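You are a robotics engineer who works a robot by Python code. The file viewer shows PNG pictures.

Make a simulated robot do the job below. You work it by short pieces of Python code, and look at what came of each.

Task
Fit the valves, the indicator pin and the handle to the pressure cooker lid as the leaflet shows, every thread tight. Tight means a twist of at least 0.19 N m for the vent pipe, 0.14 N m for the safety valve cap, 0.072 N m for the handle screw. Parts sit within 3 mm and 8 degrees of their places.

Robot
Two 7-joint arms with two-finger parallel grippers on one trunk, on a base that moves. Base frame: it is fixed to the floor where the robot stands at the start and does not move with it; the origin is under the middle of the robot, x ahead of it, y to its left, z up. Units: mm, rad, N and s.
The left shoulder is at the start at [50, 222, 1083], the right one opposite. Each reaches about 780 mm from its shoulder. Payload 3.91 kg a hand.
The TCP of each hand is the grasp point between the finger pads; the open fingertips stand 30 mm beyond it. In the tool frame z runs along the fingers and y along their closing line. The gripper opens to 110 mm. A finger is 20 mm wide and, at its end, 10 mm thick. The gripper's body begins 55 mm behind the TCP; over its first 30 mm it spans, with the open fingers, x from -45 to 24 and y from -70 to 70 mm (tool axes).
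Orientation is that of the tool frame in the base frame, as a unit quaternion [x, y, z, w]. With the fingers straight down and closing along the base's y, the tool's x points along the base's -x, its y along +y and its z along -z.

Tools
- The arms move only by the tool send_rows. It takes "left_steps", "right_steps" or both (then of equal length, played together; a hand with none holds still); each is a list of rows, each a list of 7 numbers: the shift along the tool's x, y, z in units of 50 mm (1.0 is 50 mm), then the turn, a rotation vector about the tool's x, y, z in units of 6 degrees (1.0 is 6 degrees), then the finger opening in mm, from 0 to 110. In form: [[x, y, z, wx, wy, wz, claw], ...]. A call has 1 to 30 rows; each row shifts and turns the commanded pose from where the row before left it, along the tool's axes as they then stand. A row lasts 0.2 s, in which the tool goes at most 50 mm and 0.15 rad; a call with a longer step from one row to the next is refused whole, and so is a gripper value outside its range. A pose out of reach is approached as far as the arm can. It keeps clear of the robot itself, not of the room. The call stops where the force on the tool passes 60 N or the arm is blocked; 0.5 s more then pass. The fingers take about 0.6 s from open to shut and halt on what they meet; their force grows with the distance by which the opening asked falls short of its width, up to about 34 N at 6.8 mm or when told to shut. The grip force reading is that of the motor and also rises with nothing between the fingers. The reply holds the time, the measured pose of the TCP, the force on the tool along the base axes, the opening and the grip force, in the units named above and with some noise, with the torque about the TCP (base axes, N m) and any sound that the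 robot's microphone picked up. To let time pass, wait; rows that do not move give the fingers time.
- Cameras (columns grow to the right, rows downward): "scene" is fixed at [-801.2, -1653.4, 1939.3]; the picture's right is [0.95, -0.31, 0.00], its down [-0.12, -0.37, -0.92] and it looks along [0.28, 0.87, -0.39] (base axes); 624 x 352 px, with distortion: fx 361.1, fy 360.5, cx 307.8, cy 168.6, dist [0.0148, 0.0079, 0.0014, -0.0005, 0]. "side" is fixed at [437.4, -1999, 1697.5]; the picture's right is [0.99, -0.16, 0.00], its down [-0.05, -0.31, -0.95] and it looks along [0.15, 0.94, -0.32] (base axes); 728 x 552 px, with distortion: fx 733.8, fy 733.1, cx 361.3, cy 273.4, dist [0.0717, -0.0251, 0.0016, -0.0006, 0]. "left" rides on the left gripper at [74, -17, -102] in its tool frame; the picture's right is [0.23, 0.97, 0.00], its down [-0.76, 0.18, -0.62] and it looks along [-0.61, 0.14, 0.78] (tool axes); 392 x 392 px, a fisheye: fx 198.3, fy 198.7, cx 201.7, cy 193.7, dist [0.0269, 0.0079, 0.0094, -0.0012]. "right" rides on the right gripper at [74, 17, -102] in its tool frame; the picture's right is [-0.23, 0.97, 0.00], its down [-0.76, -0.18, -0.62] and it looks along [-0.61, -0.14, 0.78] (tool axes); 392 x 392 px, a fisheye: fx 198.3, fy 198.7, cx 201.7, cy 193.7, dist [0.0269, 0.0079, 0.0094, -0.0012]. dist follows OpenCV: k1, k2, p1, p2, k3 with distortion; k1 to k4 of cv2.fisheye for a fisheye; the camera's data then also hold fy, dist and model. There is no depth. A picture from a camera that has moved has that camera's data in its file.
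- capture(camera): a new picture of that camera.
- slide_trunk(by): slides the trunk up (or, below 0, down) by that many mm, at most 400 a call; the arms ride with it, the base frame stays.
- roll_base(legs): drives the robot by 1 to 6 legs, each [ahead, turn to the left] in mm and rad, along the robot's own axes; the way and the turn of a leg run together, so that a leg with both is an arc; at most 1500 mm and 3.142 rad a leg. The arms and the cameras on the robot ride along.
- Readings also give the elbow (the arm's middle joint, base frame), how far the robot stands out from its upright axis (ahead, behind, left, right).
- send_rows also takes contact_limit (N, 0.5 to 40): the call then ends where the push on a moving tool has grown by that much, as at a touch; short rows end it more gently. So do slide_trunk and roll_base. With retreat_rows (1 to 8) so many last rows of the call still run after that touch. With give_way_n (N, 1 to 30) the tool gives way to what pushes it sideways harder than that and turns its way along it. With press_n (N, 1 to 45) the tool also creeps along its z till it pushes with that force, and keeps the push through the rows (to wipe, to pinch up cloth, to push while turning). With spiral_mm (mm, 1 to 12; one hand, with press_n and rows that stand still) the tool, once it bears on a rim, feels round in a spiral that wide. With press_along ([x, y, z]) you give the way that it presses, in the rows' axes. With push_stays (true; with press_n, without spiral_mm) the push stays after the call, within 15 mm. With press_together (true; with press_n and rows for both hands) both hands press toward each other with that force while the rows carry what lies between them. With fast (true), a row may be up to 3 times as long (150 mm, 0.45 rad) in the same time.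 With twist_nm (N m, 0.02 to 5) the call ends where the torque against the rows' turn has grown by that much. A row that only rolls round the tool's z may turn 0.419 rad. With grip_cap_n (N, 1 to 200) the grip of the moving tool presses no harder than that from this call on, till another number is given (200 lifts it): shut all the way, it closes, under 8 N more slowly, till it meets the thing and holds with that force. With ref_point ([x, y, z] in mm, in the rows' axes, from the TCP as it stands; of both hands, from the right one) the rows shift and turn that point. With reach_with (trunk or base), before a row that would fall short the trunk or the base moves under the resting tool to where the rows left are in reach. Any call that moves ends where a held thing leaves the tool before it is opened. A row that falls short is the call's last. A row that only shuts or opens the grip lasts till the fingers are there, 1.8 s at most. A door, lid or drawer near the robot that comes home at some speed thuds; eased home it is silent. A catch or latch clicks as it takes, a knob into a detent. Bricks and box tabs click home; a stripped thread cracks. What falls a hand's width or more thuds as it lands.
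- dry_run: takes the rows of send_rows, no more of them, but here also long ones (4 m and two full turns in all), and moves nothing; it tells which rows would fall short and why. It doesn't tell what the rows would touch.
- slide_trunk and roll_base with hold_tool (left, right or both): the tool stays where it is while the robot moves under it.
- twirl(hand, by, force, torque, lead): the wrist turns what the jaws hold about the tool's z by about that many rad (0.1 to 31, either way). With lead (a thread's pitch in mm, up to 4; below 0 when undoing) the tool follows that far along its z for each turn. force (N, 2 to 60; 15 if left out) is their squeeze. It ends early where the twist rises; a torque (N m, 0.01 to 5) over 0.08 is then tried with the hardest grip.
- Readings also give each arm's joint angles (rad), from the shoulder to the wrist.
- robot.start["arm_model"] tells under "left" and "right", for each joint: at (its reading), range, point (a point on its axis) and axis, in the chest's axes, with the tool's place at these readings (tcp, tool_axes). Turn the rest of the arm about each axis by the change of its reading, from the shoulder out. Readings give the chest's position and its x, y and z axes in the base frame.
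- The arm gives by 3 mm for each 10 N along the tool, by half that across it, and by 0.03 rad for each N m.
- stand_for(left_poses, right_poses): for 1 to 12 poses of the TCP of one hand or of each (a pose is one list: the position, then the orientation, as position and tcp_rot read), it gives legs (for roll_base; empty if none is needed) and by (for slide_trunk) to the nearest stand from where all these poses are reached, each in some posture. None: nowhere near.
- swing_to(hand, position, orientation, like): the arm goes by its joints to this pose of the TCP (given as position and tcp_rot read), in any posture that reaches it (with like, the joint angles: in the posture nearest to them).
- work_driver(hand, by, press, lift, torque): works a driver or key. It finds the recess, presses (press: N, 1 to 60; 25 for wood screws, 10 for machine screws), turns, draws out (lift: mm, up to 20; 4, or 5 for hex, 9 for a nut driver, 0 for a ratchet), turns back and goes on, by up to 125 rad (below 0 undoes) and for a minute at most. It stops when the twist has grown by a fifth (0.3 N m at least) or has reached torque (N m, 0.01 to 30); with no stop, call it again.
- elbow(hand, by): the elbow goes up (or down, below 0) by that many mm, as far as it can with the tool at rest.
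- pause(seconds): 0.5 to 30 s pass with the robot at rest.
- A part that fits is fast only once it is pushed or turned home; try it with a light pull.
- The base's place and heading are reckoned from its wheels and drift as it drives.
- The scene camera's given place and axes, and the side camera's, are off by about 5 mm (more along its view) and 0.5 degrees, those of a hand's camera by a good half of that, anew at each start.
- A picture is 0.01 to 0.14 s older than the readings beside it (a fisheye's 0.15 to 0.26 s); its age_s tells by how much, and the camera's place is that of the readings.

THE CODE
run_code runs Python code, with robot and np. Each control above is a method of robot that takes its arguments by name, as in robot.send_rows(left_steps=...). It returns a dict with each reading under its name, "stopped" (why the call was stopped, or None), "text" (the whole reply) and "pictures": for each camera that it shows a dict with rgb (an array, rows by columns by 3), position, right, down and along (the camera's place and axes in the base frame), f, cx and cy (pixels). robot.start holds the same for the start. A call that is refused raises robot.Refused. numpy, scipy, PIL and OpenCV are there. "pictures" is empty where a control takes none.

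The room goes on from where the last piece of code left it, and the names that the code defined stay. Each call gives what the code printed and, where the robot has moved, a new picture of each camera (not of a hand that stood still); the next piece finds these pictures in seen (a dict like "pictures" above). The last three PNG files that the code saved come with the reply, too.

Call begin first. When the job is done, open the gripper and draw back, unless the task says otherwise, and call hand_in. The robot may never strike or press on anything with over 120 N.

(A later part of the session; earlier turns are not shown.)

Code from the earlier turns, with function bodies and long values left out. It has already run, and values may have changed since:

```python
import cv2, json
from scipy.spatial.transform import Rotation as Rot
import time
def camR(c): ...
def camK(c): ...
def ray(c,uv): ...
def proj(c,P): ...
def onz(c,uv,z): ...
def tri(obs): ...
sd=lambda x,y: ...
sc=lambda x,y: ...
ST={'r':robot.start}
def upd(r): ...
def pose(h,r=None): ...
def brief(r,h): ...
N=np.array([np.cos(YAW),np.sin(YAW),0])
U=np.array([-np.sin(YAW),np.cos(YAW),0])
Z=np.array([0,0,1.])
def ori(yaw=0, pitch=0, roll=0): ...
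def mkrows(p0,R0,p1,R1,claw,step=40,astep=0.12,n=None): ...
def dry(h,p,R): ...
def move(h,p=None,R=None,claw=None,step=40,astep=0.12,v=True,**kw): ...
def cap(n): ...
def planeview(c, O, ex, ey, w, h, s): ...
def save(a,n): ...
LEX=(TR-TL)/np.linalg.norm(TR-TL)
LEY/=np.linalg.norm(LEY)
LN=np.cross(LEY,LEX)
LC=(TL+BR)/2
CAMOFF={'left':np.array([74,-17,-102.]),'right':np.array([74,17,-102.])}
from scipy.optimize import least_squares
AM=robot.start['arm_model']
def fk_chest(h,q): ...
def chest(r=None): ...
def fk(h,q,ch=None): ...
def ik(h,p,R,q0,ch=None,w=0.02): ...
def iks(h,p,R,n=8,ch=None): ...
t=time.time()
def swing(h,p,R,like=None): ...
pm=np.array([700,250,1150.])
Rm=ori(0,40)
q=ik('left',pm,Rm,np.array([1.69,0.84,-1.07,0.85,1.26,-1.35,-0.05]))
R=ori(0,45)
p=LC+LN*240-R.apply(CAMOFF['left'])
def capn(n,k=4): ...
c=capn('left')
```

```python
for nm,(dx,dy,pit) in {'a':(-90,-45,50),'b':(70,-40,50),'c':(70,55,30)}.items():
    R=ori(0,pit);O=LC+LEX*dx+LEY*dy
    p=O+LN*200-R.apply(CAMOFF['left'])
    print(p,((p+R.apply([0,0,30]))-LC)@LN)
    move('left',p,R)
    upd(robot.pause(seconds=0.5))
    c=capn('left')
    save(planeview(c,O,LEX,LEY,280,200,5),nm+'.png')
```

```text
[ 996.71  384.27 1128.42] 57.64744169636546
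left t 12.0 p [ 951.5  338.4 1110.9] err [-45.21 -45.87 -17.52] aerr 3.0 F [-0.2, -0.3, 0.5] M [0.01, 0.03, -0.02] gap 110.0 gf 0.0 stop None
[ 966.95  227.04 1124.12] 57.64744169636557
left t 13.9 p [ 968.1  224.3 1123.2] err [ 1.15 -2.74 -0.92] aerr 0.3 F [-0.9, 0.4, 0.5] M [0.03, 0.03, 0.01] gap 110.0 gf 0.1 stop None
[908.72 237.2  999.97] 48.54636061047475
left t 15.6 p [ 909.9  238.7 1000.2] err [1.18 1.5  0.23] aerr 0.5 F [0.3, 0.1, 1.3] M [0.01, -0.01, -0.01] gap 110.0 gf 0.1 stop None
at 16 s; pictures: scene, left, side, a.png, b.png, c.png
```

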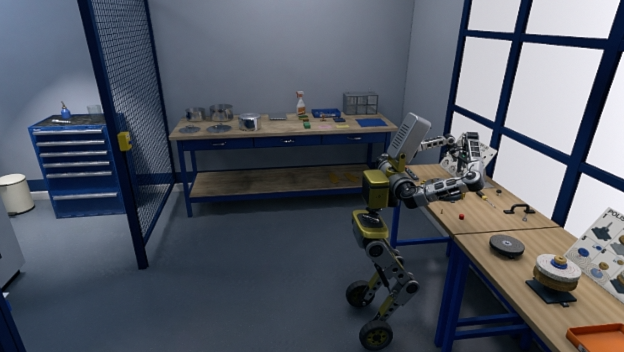

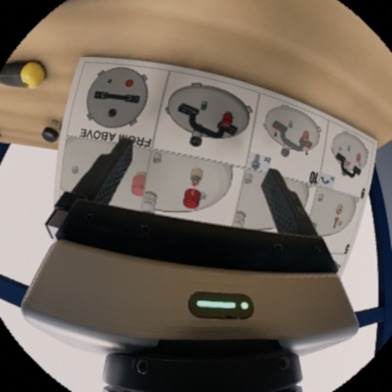

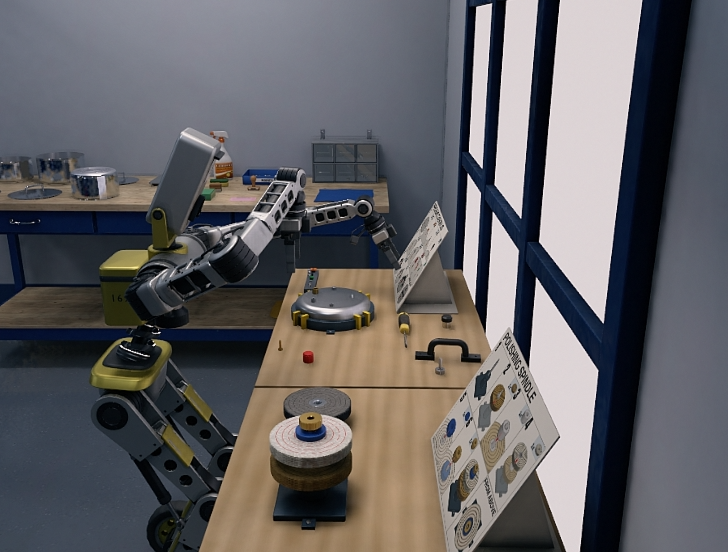

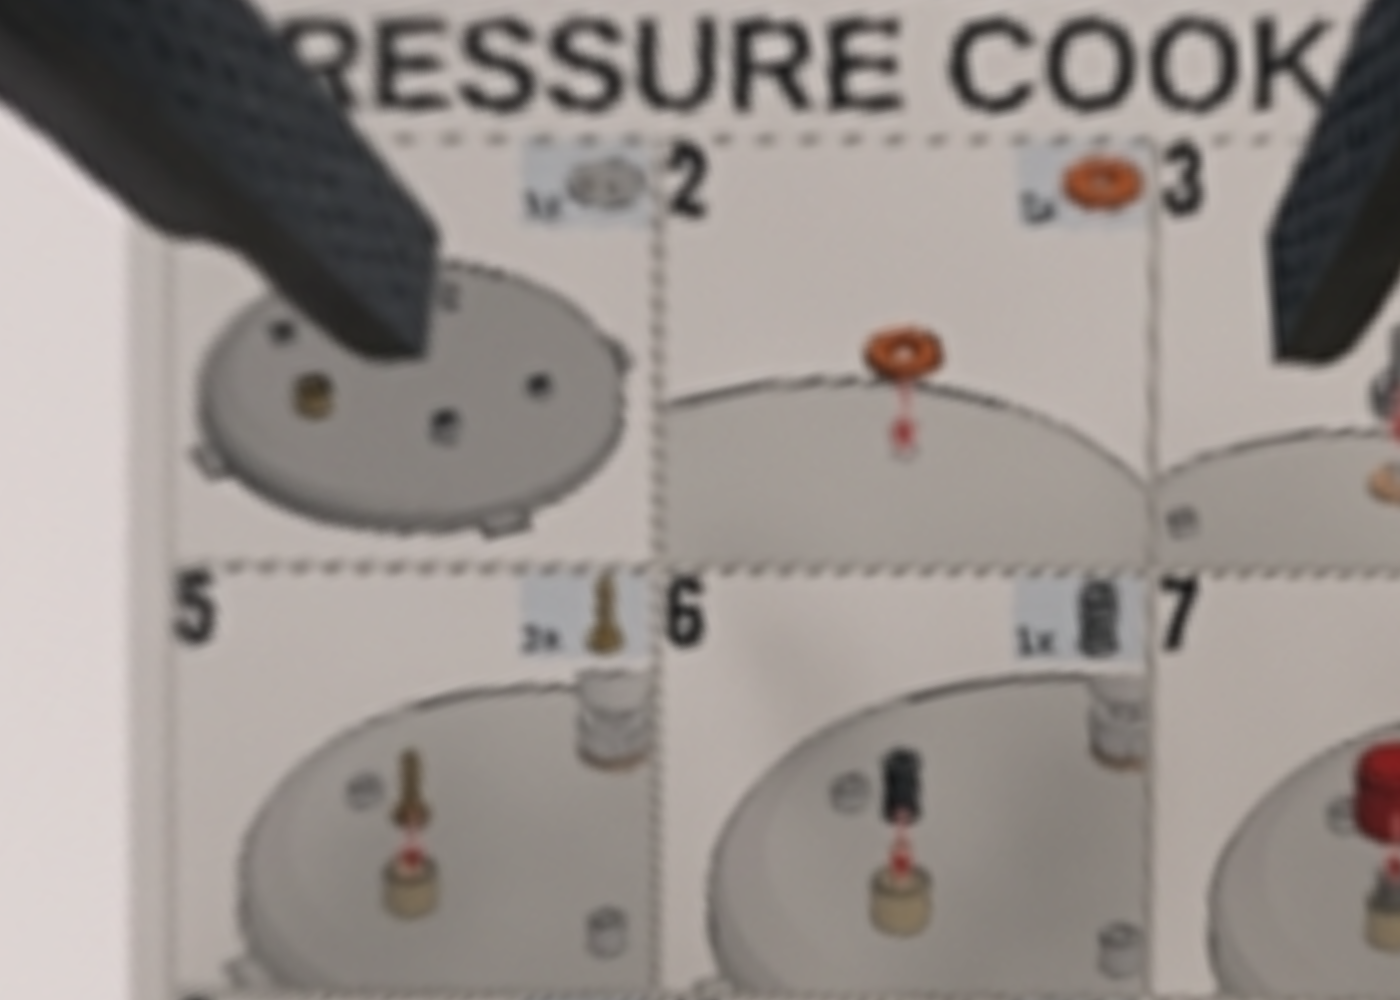

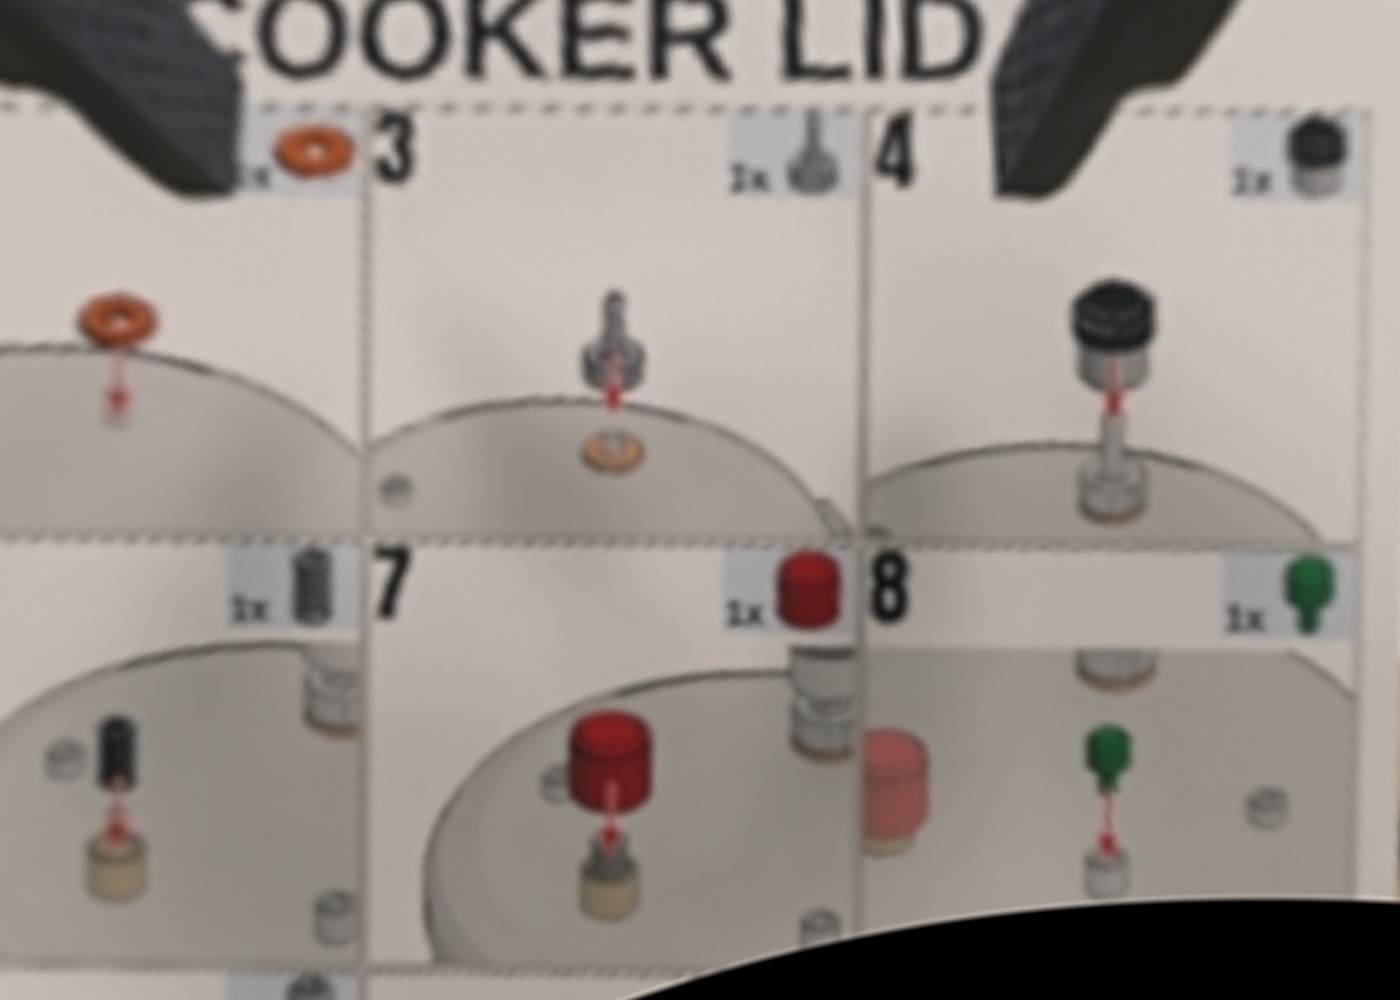

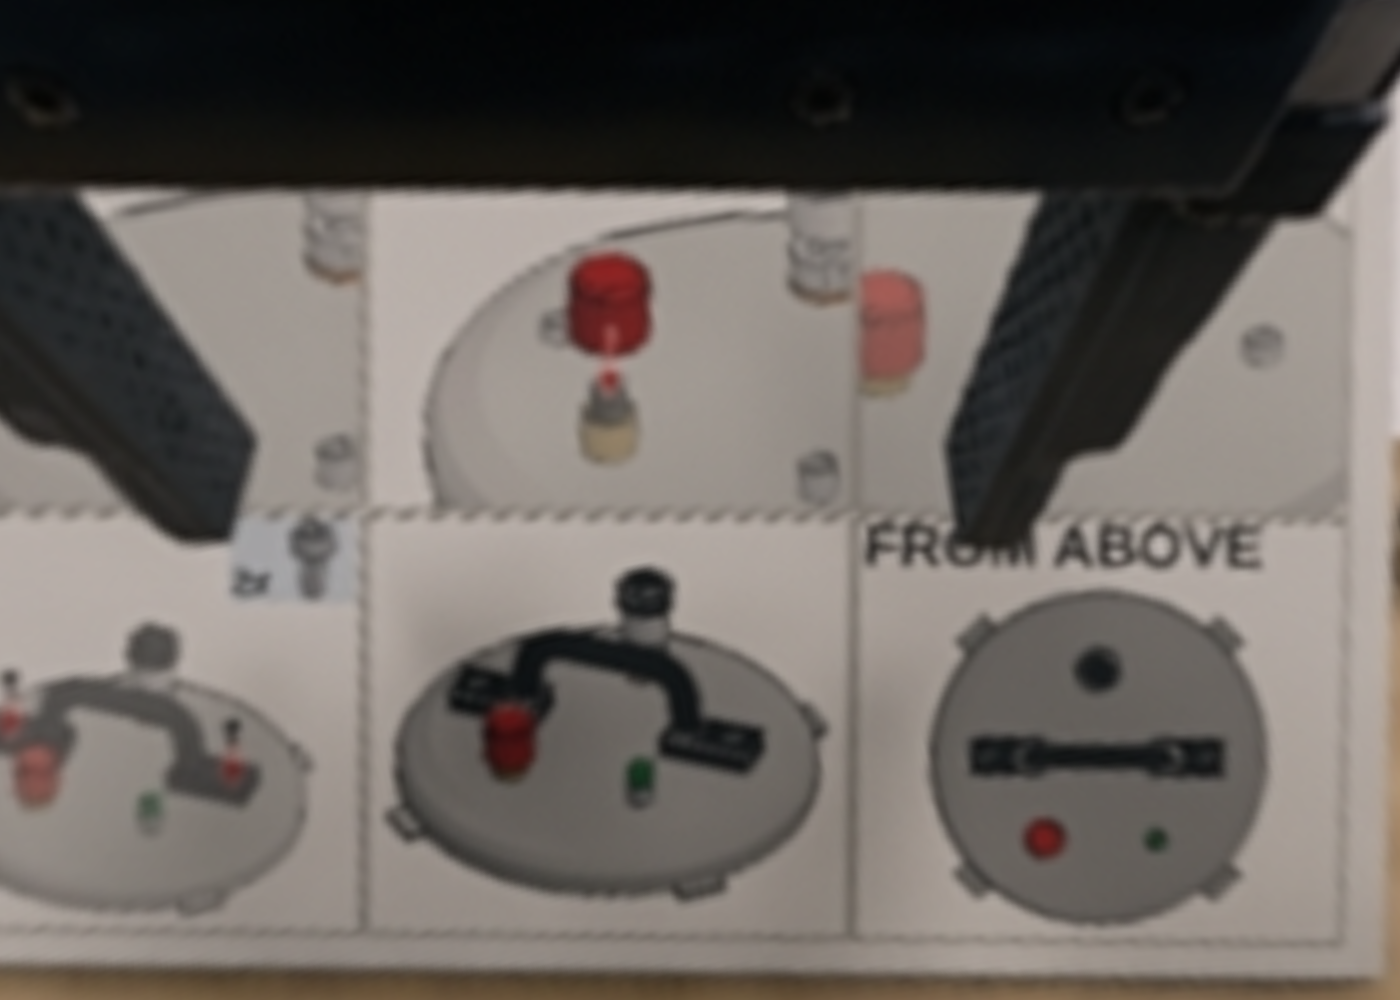

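```python
def snap(h,k=4,w=0.5):
    r=upd(robot.pause(seconds=w))
    cs=[];ps=[];qs=[]
    for i in range(k):
        r=robot.capture(camera=h);cs.append(r['pictures'][h])
        if h+'_position' in r: ps.append(r[h+'_position']);qs.append(r[h+'_tcp_rot'])
    c=dict(cs[-1]);c['rgb']=np.mean([x['rgb'] for x in cs],0).round().astype(np.uint8)
    for key in ['position','right','down','along']: c[key]=np.mean([x[key] for x in cs],0)
    if ps: c['tp']=np.mean(ps,0);c['tR']=Rot.from_quat(qs).mean()
    else: c['tp'],c['tR']=pose(h)
    c['h']=h;c['np']=len(ps)
    return c
def top(c,O,w,h,s): # table-aligned top view: up = away from robot
    return planeview(c,np.array(O,float),-U,-N,w,h,s)
V={}
move('left',[820,220,1060],ori(0,15))
move('left',[720,100,1010],ori(0,0))
V['l1']=snap('left');print(V['l1']['np'],V['l1']['tp'],V['l1']['position'])
save(top(V['l1'],[681,104,905],300,300,4),'a.png')
move('left',[640,380,960],ori(0,0))
V['l2']=snap('left')
save(top(V['l2'],[620,400,875],300,150,4.5),'b.png')
save(cv2.resize(V['l2']['rgb'],None,fx=3,fy=3,interpolation=cv2.INTER_CUBIC),'c.png')
```

```text
left t 17.3 p [ 820.3  220.7 1060.9] err [0.3 0.7 0.9] aerr 0.3 F [-0.1, -1.5, 0.5] M [-0.02, 0.0, -0.02] gap 110.0 gf 0.1 stop None
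left t 18.7 p [ 718.9   99.3 1009.3] err [-1.1 -0.7 -0.7] aerr 0.5 F [-0.3, -0.4, 0.1] M [0.03, 0.01, 0.05] gap 110.0 gf 0.0 stop None
0 [ 719.3   99.1 1009.3] [ 643.7   94.8 1112.1]
left t 21.2 p [639.6 380.3 958.4] err [-0.4  0.3 -1.6] aerr 0.2 F [0.1, -0.3, -0.1] M [-0.01, 0.0, 0.0] gap 110.0 gf 0.0 stop None
at 22 s; pictures: scene, left, side, a.png, b.png, c.png
```

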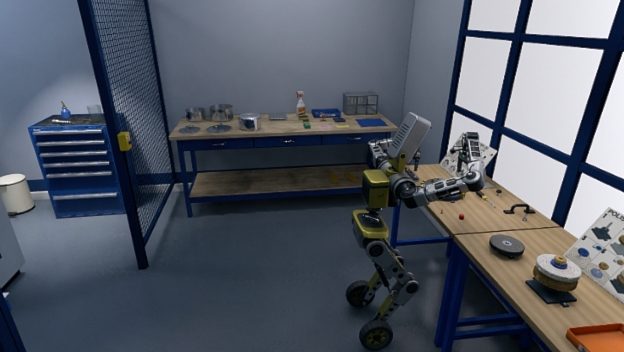

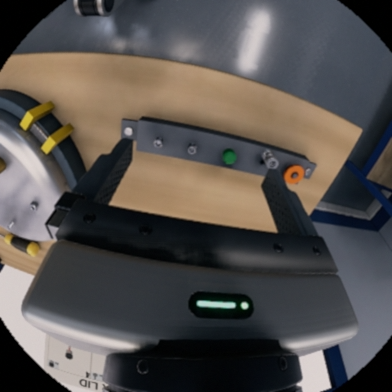

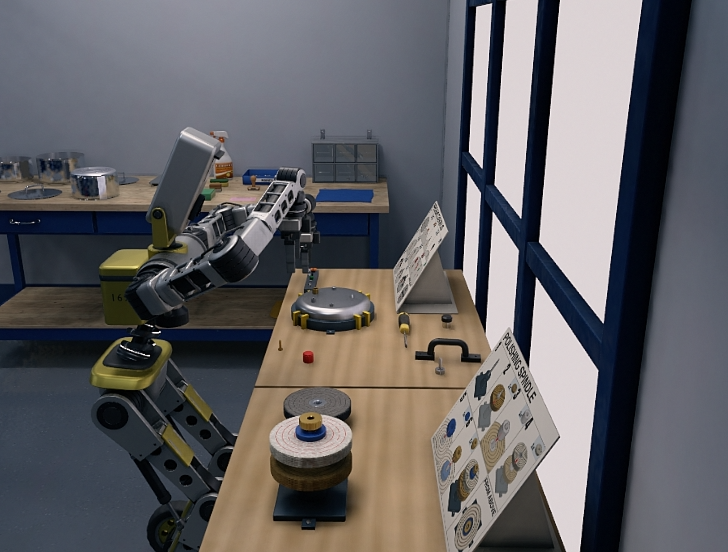

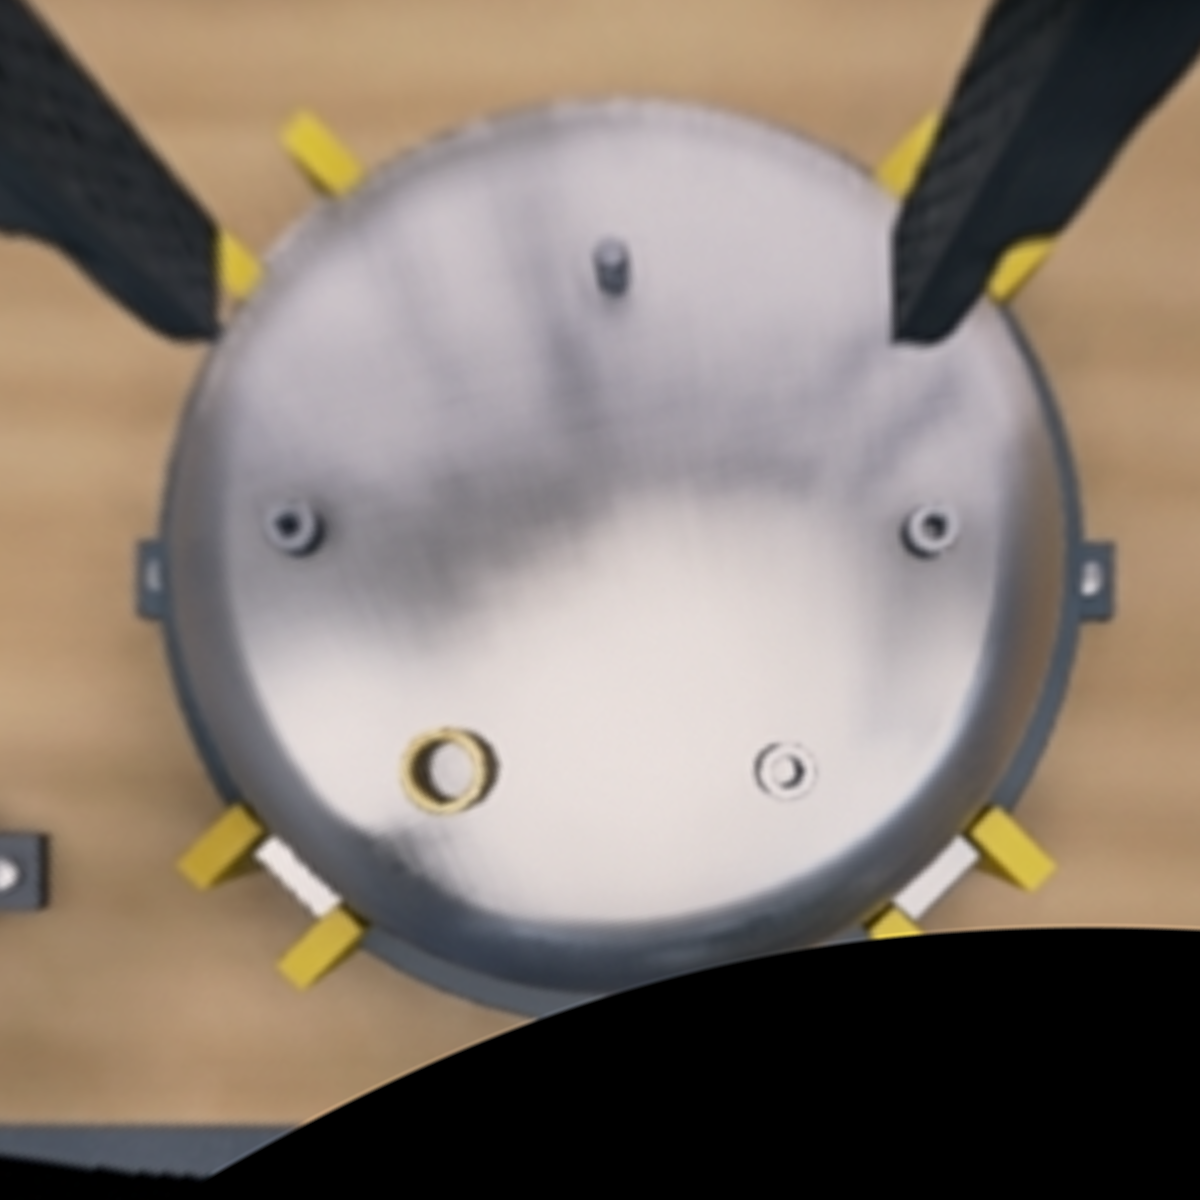

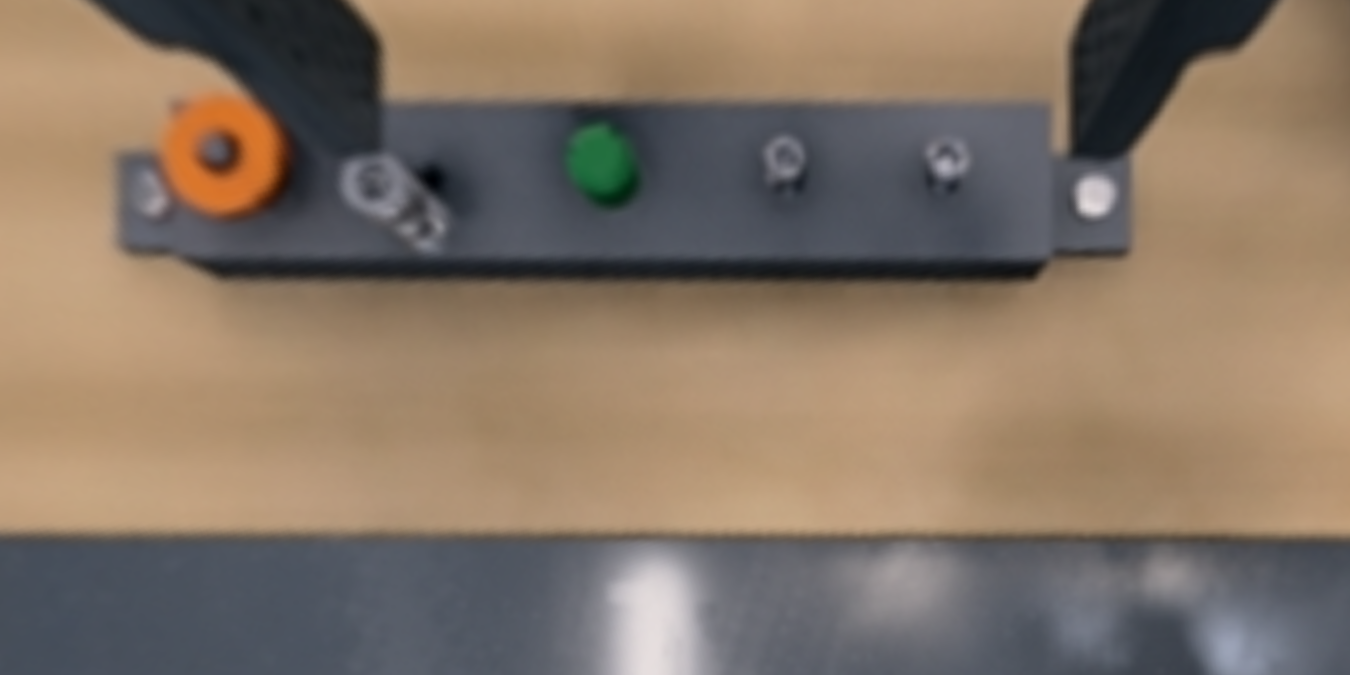

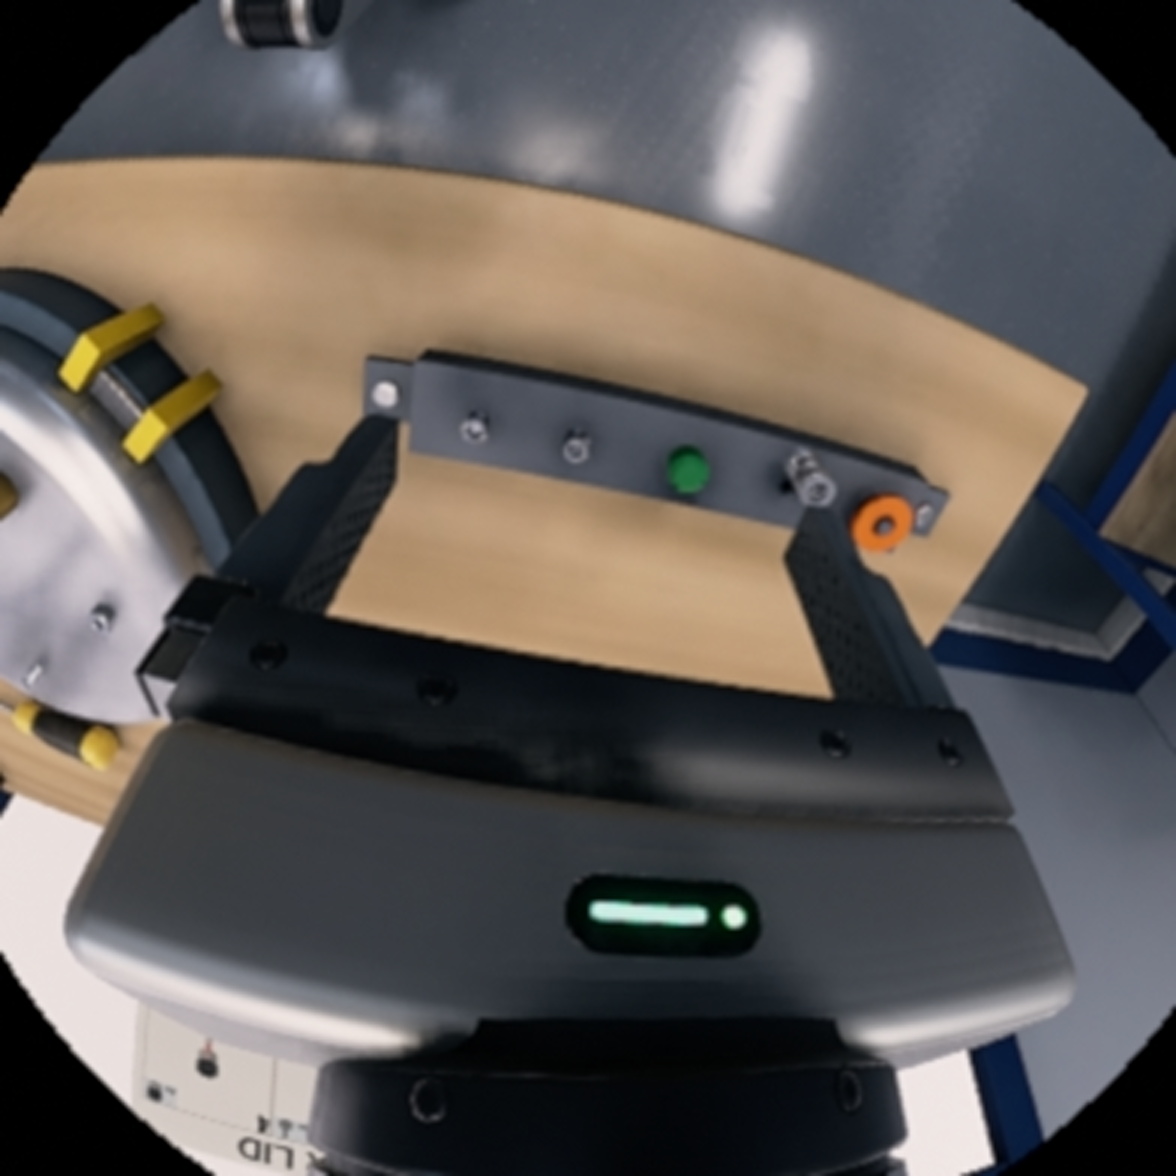

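```python
move('left',[640,380,1020],ori(0,0))
pm=np.array([720,-300,1080.]);Rm=ori(0,25)
for o in iks('right',pm,Rm):print(o)
dry('right',pm,Rm)
print(ST['r']['right_joint angles'])
```

```text
left t 22.4 p [ 641.3  379.5 1021.3] err [ 1.3 -0.5  1.3] aerr 0.1 F [0.3, 0.0, 0.6] M [0.02, -0.02, 0.01] gap 110.0 gf 0.0 stop None
(array([ 2.02,  0.58, -1.7 ,  1.42, -1.54,  1.45, -2.3 ]), np.float64(0.5524990847661853), array([ 408.27, -446.54, 1194.98]))
(array([ 1.96,  0.58, -1.6 ,  1.42,  1.54, -1.51,  0.84]), np.float64(0.4971554335304893), array([ 413.32, -448.5 , 1181.43]))
(array([-1.14,  2.56,  1.48,  1.43, -1.56,  1.47, -2.3 ]), np.float64(0.010000000000000231), array([ 408.74, -449.14, 1189.66]))
every row is in reach
[2.082, 0.497, -1.349, 1.559, -1.082, 2.009, -1.918]
at 22 s; pictures: scene, left, side
```

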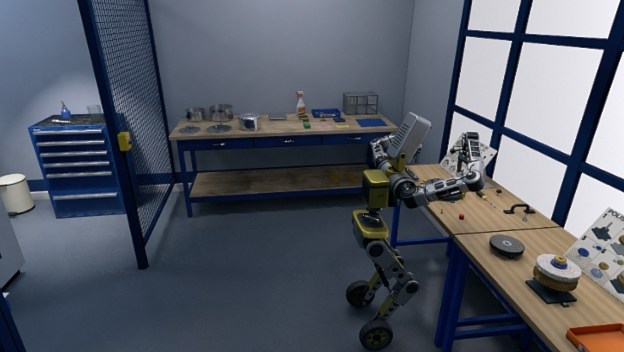

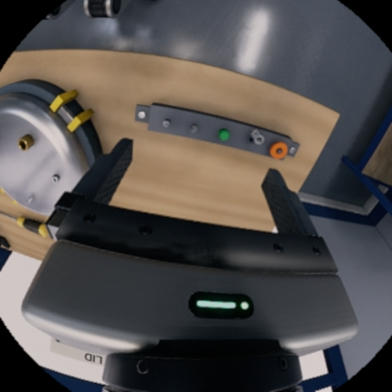

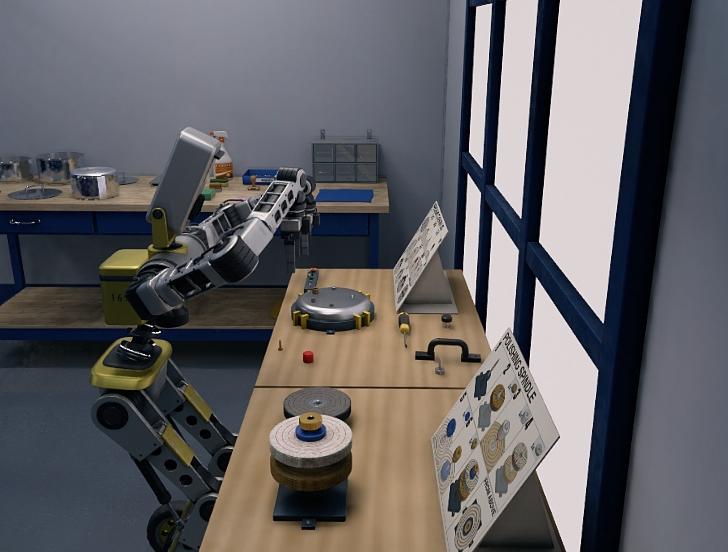

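```python
swing('right',pm,Rm,[1.96,0.58,-1.6,1.42,1.54,-1.51,0.84])
def P7(p,R):return [*map(float,p),*map(float,R.as_quat())]
for nm,p in [('vent',[916,-338,893]),('handle',[957,-261,930]),('weight',[1017,-40,905])]:
    r=robot.stand_for(right_poses=[P7(p,ori())]);print(nm,r['text'] if r else r)
move('right',[880,-290,1010],ori(0,35))
V['r1']=snap('right')
save(top(V['r1'],[930,-200,870],450,300,3),'a.png')
save(cv2.resize(V['r1']['rgb'],None,fx=3,fy=3,interpolation=cv2.INTER_CUBIC),'c.png')
```

```text
t 28.1 right p [720.9, -299.5, 1080.6] q [0.088, 0.973, -0.018, 0.215] F [0.8, 0.1, -0.9] M [0.01, -0.01, -0.02] gap 109.7 gf 0.1 stop None
[1.901, 0.574, -1.51, 1.412, 1.485, -1.56, 0.836]
vent legs: [[75.0, 0.0], [0.0, 1.047]]
by: 0.0
handle legs: [[75.0, 0.0], [0.0, 1.047]]
by: 0.0
weight legs: [[0.0, 1.107], [167.7, 0.0], [0.0, -0.059]]
by: 0.0
right t 29.7 p [ 880.  -290.6 1011.1] err [ 0.  -0.6  1.1] aerr 0.1 F [-0.3, -0.8, -0.4] M [-0.04, 0.0, -0.01] gap 109.7 gf 0.0 stop None
at 30 s; pictures: scene, right, side, a.png, c.png
```

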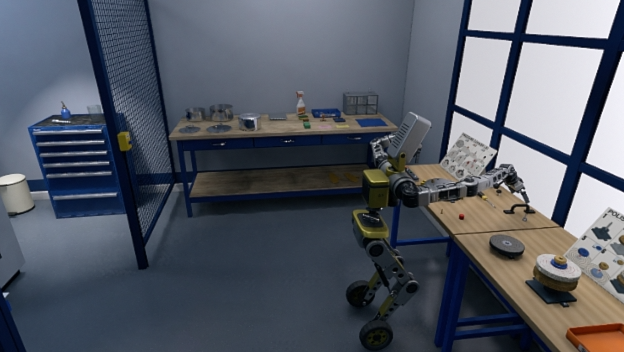

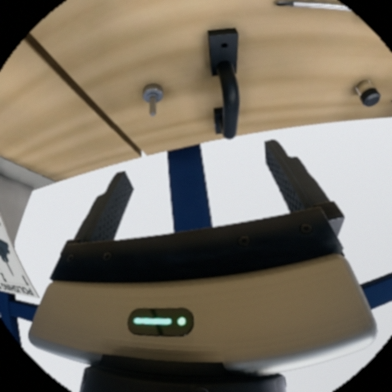

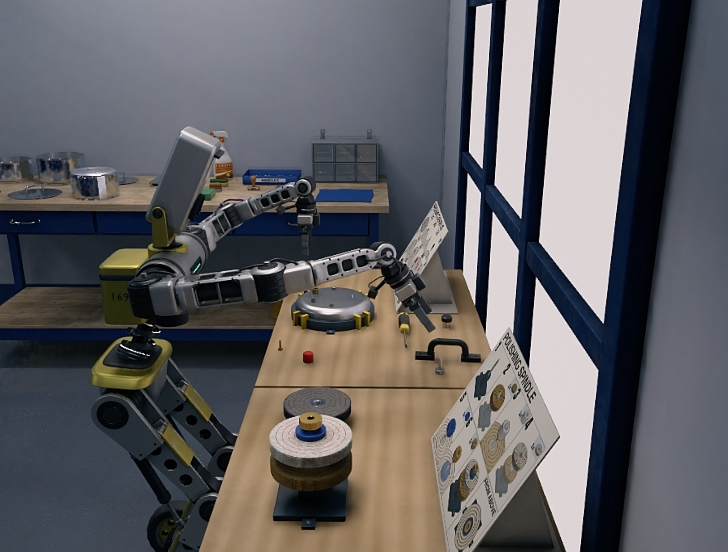

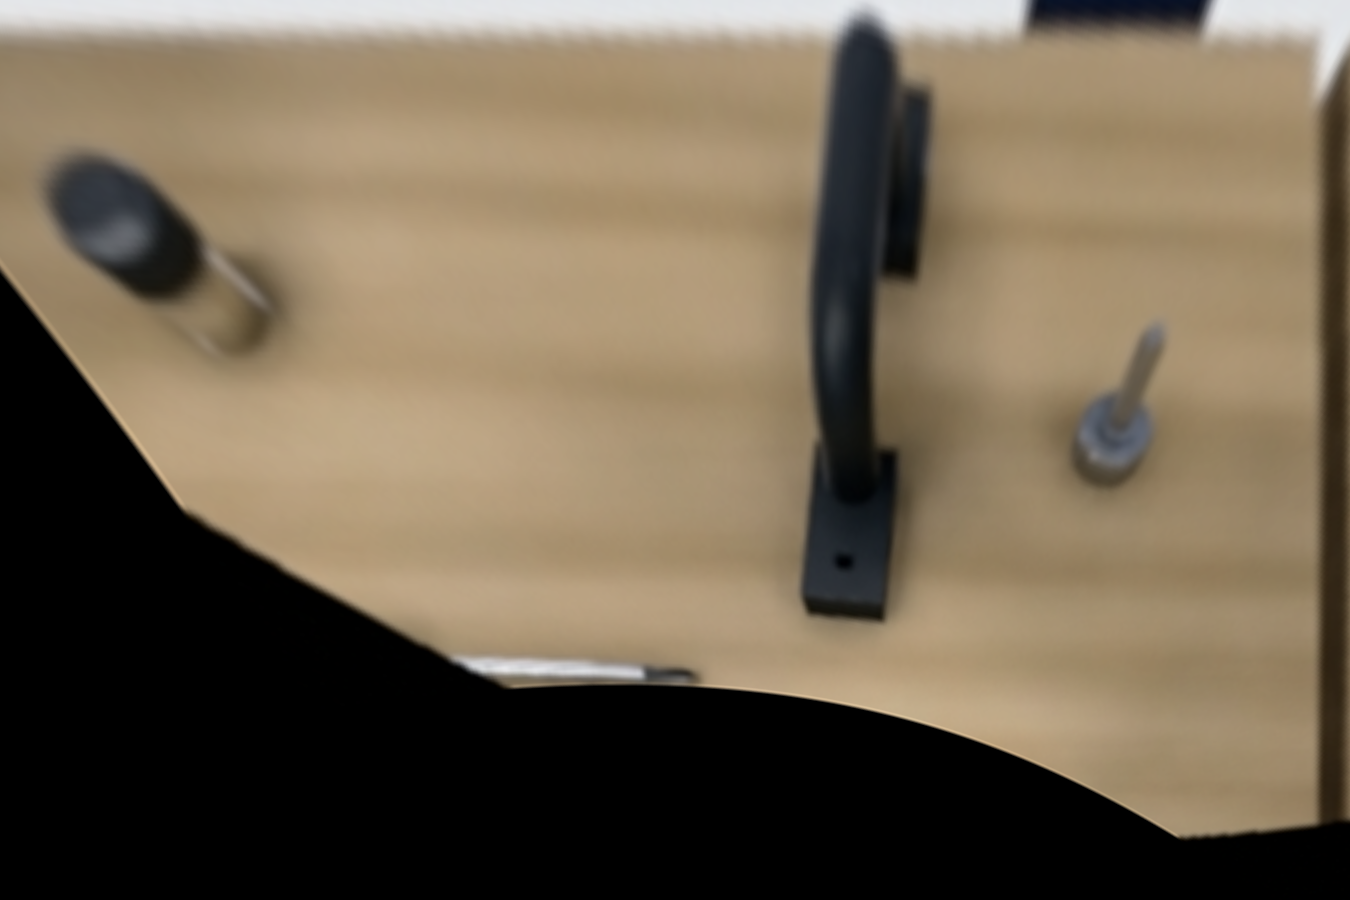

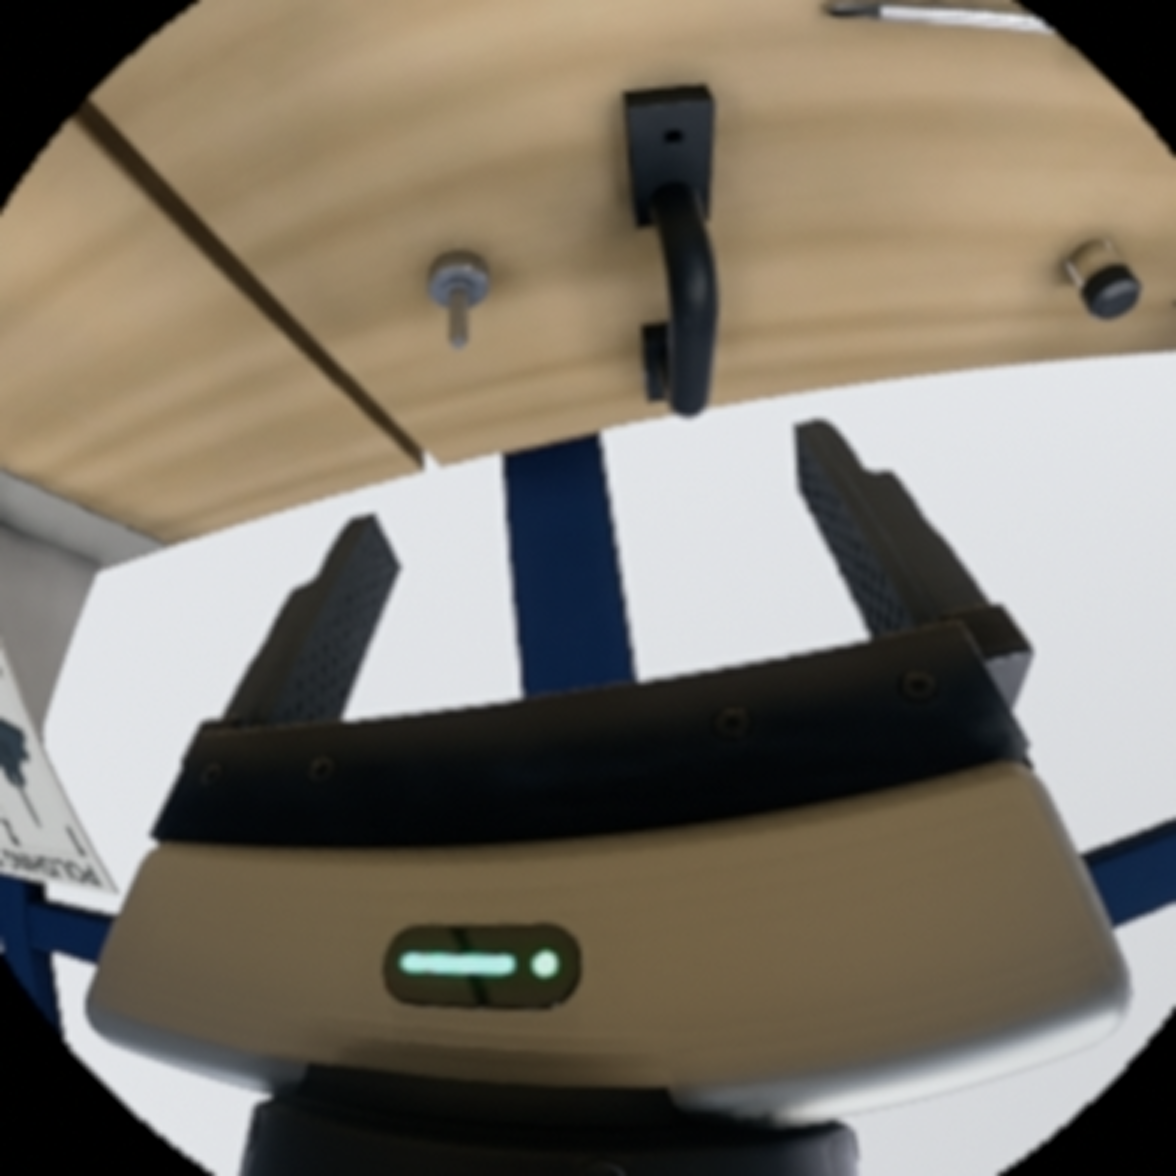

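```python
move('right',[600,-350,1060],ori(0,0))
def T(n,u,z): return np.array([440,-339,0.])+n*N+u*U+z*Z
def toT(p): d=np.array(p)-np.array([440,-339,0.]);return np.array([d@N,d@U,d[2]])
print(ST['r']['left_joint angles'])
k=0
for (p,roll) in [([615,415,965],0),([615,415,965],60),([615,415,965],120),([615,415,965],180),([615,415,965],90),([615,415,965],0),([615,415,965],-70),([625,440,950],0)]:
    pass
for roll in [60,120,170,-60,-90]:
    print(roll,ik('left',np.array([615,415,965.]),ori(0,0,roll),np.array(ST['r']['left_joint angles'])))
```

```text
right t 32.2 p [ 599.6 -349.3 1060.5] err [-0.4  0.7  0.5] aerr 0.6 F [0.9, 0.0, -0.4] M [0.04, 0.03, 0.03] gap 109.7 gf 0.1 stop None
[1.723, 1.452, -1.311, 1.62, 1.611, -1.979, 0.178]
60 (array([ 0.19,  1.94, -0.31,  1.7 ,  1.92, -1.43, -1.04]), np.float64(0.003813868715153784), np.float64(0.001820961997020936), np.float64(0.5734415438212648), array([ 330.29,  449.96, 1187.44]))
120 (array([ 0.22,  1.92, -0.3 ,  1.7 ,  1.9 , -1.46, -2.08]), np.float64(0.0047538996772316326), np.float64(0.002464288580928386), np.float64(0.5492630708216806), array([ 329.95,  452.4 , 1180.94]))
170 (array([ 0.3 ,  1.84, -0.31,  1.7 ,  1.82, -1.54, -2.93]), np.float64(0.013744025397036728), np.float64(0.006825980415365906), np.float64(0.07657978477341265), array([ 329.82,  459.46, 1158.12]))
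-60 (array([ 0.19,  1.95, -0.31,  1.7 ,  1.93, -1.43,  1.05]), np.float64(0.0037772599291486706), np.float64(0.0017987321862753527), np.float64(0.5753313436978067), array([ 330.35,  449.75, 1187.95]))
-90 (array([ 0.19,  1.95, -0.31,  1.7 ,  1.93, -1.43,  1.58]), np.float64(0.0039754906428087645), np.float64(0.0021048531198623924), np.float64(0.5798700065256925), array([ 330.44,  449.27, 1189.17]))
at 32 s; pictures: scene, right, side
```

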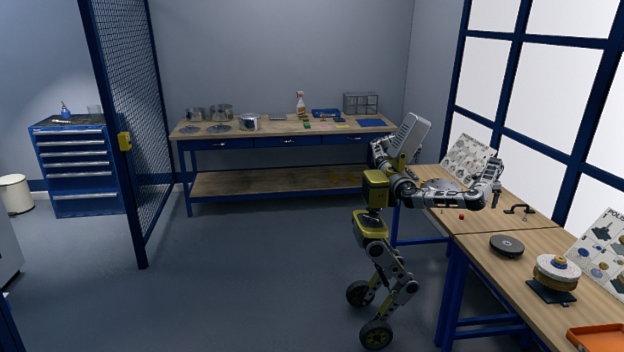

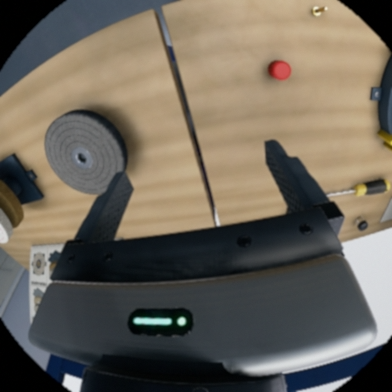

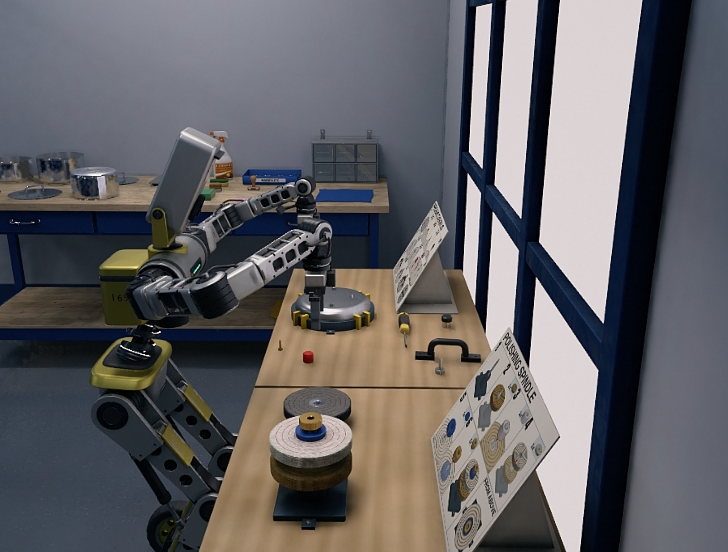

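```python
def mosaic(ims,nc,labels=None):
    h=max(i.shape[0] for i in ims);w=max(i.shape[1] for i in ims);nr=(len(ims)+nc-1)//nc
    M=np.zeros((h*nr,w*nc,3),np.uint8)
    for k,i in enumerate(ims):
        i=np.ascontiguousarray(i).copy()
        if labels: cv2.putText(i,str(labels[k]),(3,14),cv2.FONT_HERSHEY_SIMPLEX,0.5,(255,255,0),1)
        M[(k//nc)*h:(k//nc)*h+i.shape[0],(k%nc)*w:(k%nc)*w+i.shape[1]]=i
    return M
SV=[]
for (p,roll) in [([615,415,968],0),([615,415,968],50),([615,415,968],100),([615,415,968],150),([615,415,968],75),([600,430,968],0),([615,415,968],-60),([615,415,968],-120),([615,415,968],-40)]:
    move('left',p,ori(0,0,roll),astep=0.14)
    SV.append(snap('left'))
print(ST['r']['robot x, y, heading'],ST['r']['chest position'])
save(mosaic([top(c,[615,405,885],240,80,2.8) for c in SV],2,list(range(len(SV)))),'a.png')
```

```text
left t 33.1 p [615.6 415.6 968. ] err [0.6 0.6 0. ] aerr 0.1 F [0.2, -0.4, -1.0] M [-0.01, 0.03, 0.03] gap 110.0 gf 0.1 stop None
left t 35.5 p [614.9 415.2 968.7] err [-0.1  0.2  0.7] aerr 0.1 F [-1.5, -0.8, 1.3] M [-0.03, 0.03, 0.01] gap 110.0 gf 0.1 stop None
left t 37.8 p [614.  415.  966.3] err [-1.   0.  -1.7] aerr 0.3 F [0.9, -0.1, 0.4] M [-0.05, 0.01, 0.03] gap 110.0 gf 0.1 stop None
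left t 40.1 p [615.6 415.4 968. ] err [0.6 0.4 0. ] aerr 0.7 F [0.1, -0.4, 0.6] M [0.03, 0.02, -0.01] gap 110.0 gf 0.1 stop None
left t 42.9 p [614.8 415.4 968.5] err [-0.2  0.4  0.5] aerr 0.3 F [-0.4, -0.3, -0.8] M [0.01, 0.04, -0.01] gap 110.0 gf 0.0 stop None
left t 45.8 p [599.5 428.8 968.6] err [-0.5 -1.2  0.6] aerr 0.7 F [-0.3, 0.4, -0.6] M [0.02, 0.0, 0.0] gap 110.0 gf 0.2 stop None
left t 48.2 p [614.9 413.8 967.3] err [-0.1 -1.2 -0.7] aerr 0.3 F [-0.3, 0.5, -0.1] M [-0.02, -0.02, 0.02] gap 110.0 gf 0.0 stop None
left t 50.7 p [616.  416.2 968.6] err [1.  1.2 0.6] aerr 0.4 F [-1.1, 0.3, 0.4] M [0.0, 0.05, 0.01] gap 110.0 gf 0.1 stop None
left t 53.5 p [614.9 415.3 967.3] err [-0.1  0.3 -0.7] aerr 0.5 F [0.2, -0.5, 0.4] M [0.0, -0.03, 0.0] gap 110.0 gf 0.1 stop None
[191.8, -36.4, -0.182] [191.4, -34.4, 1078.1]
at 54 s; pictures: scene, left, side, a.png
```

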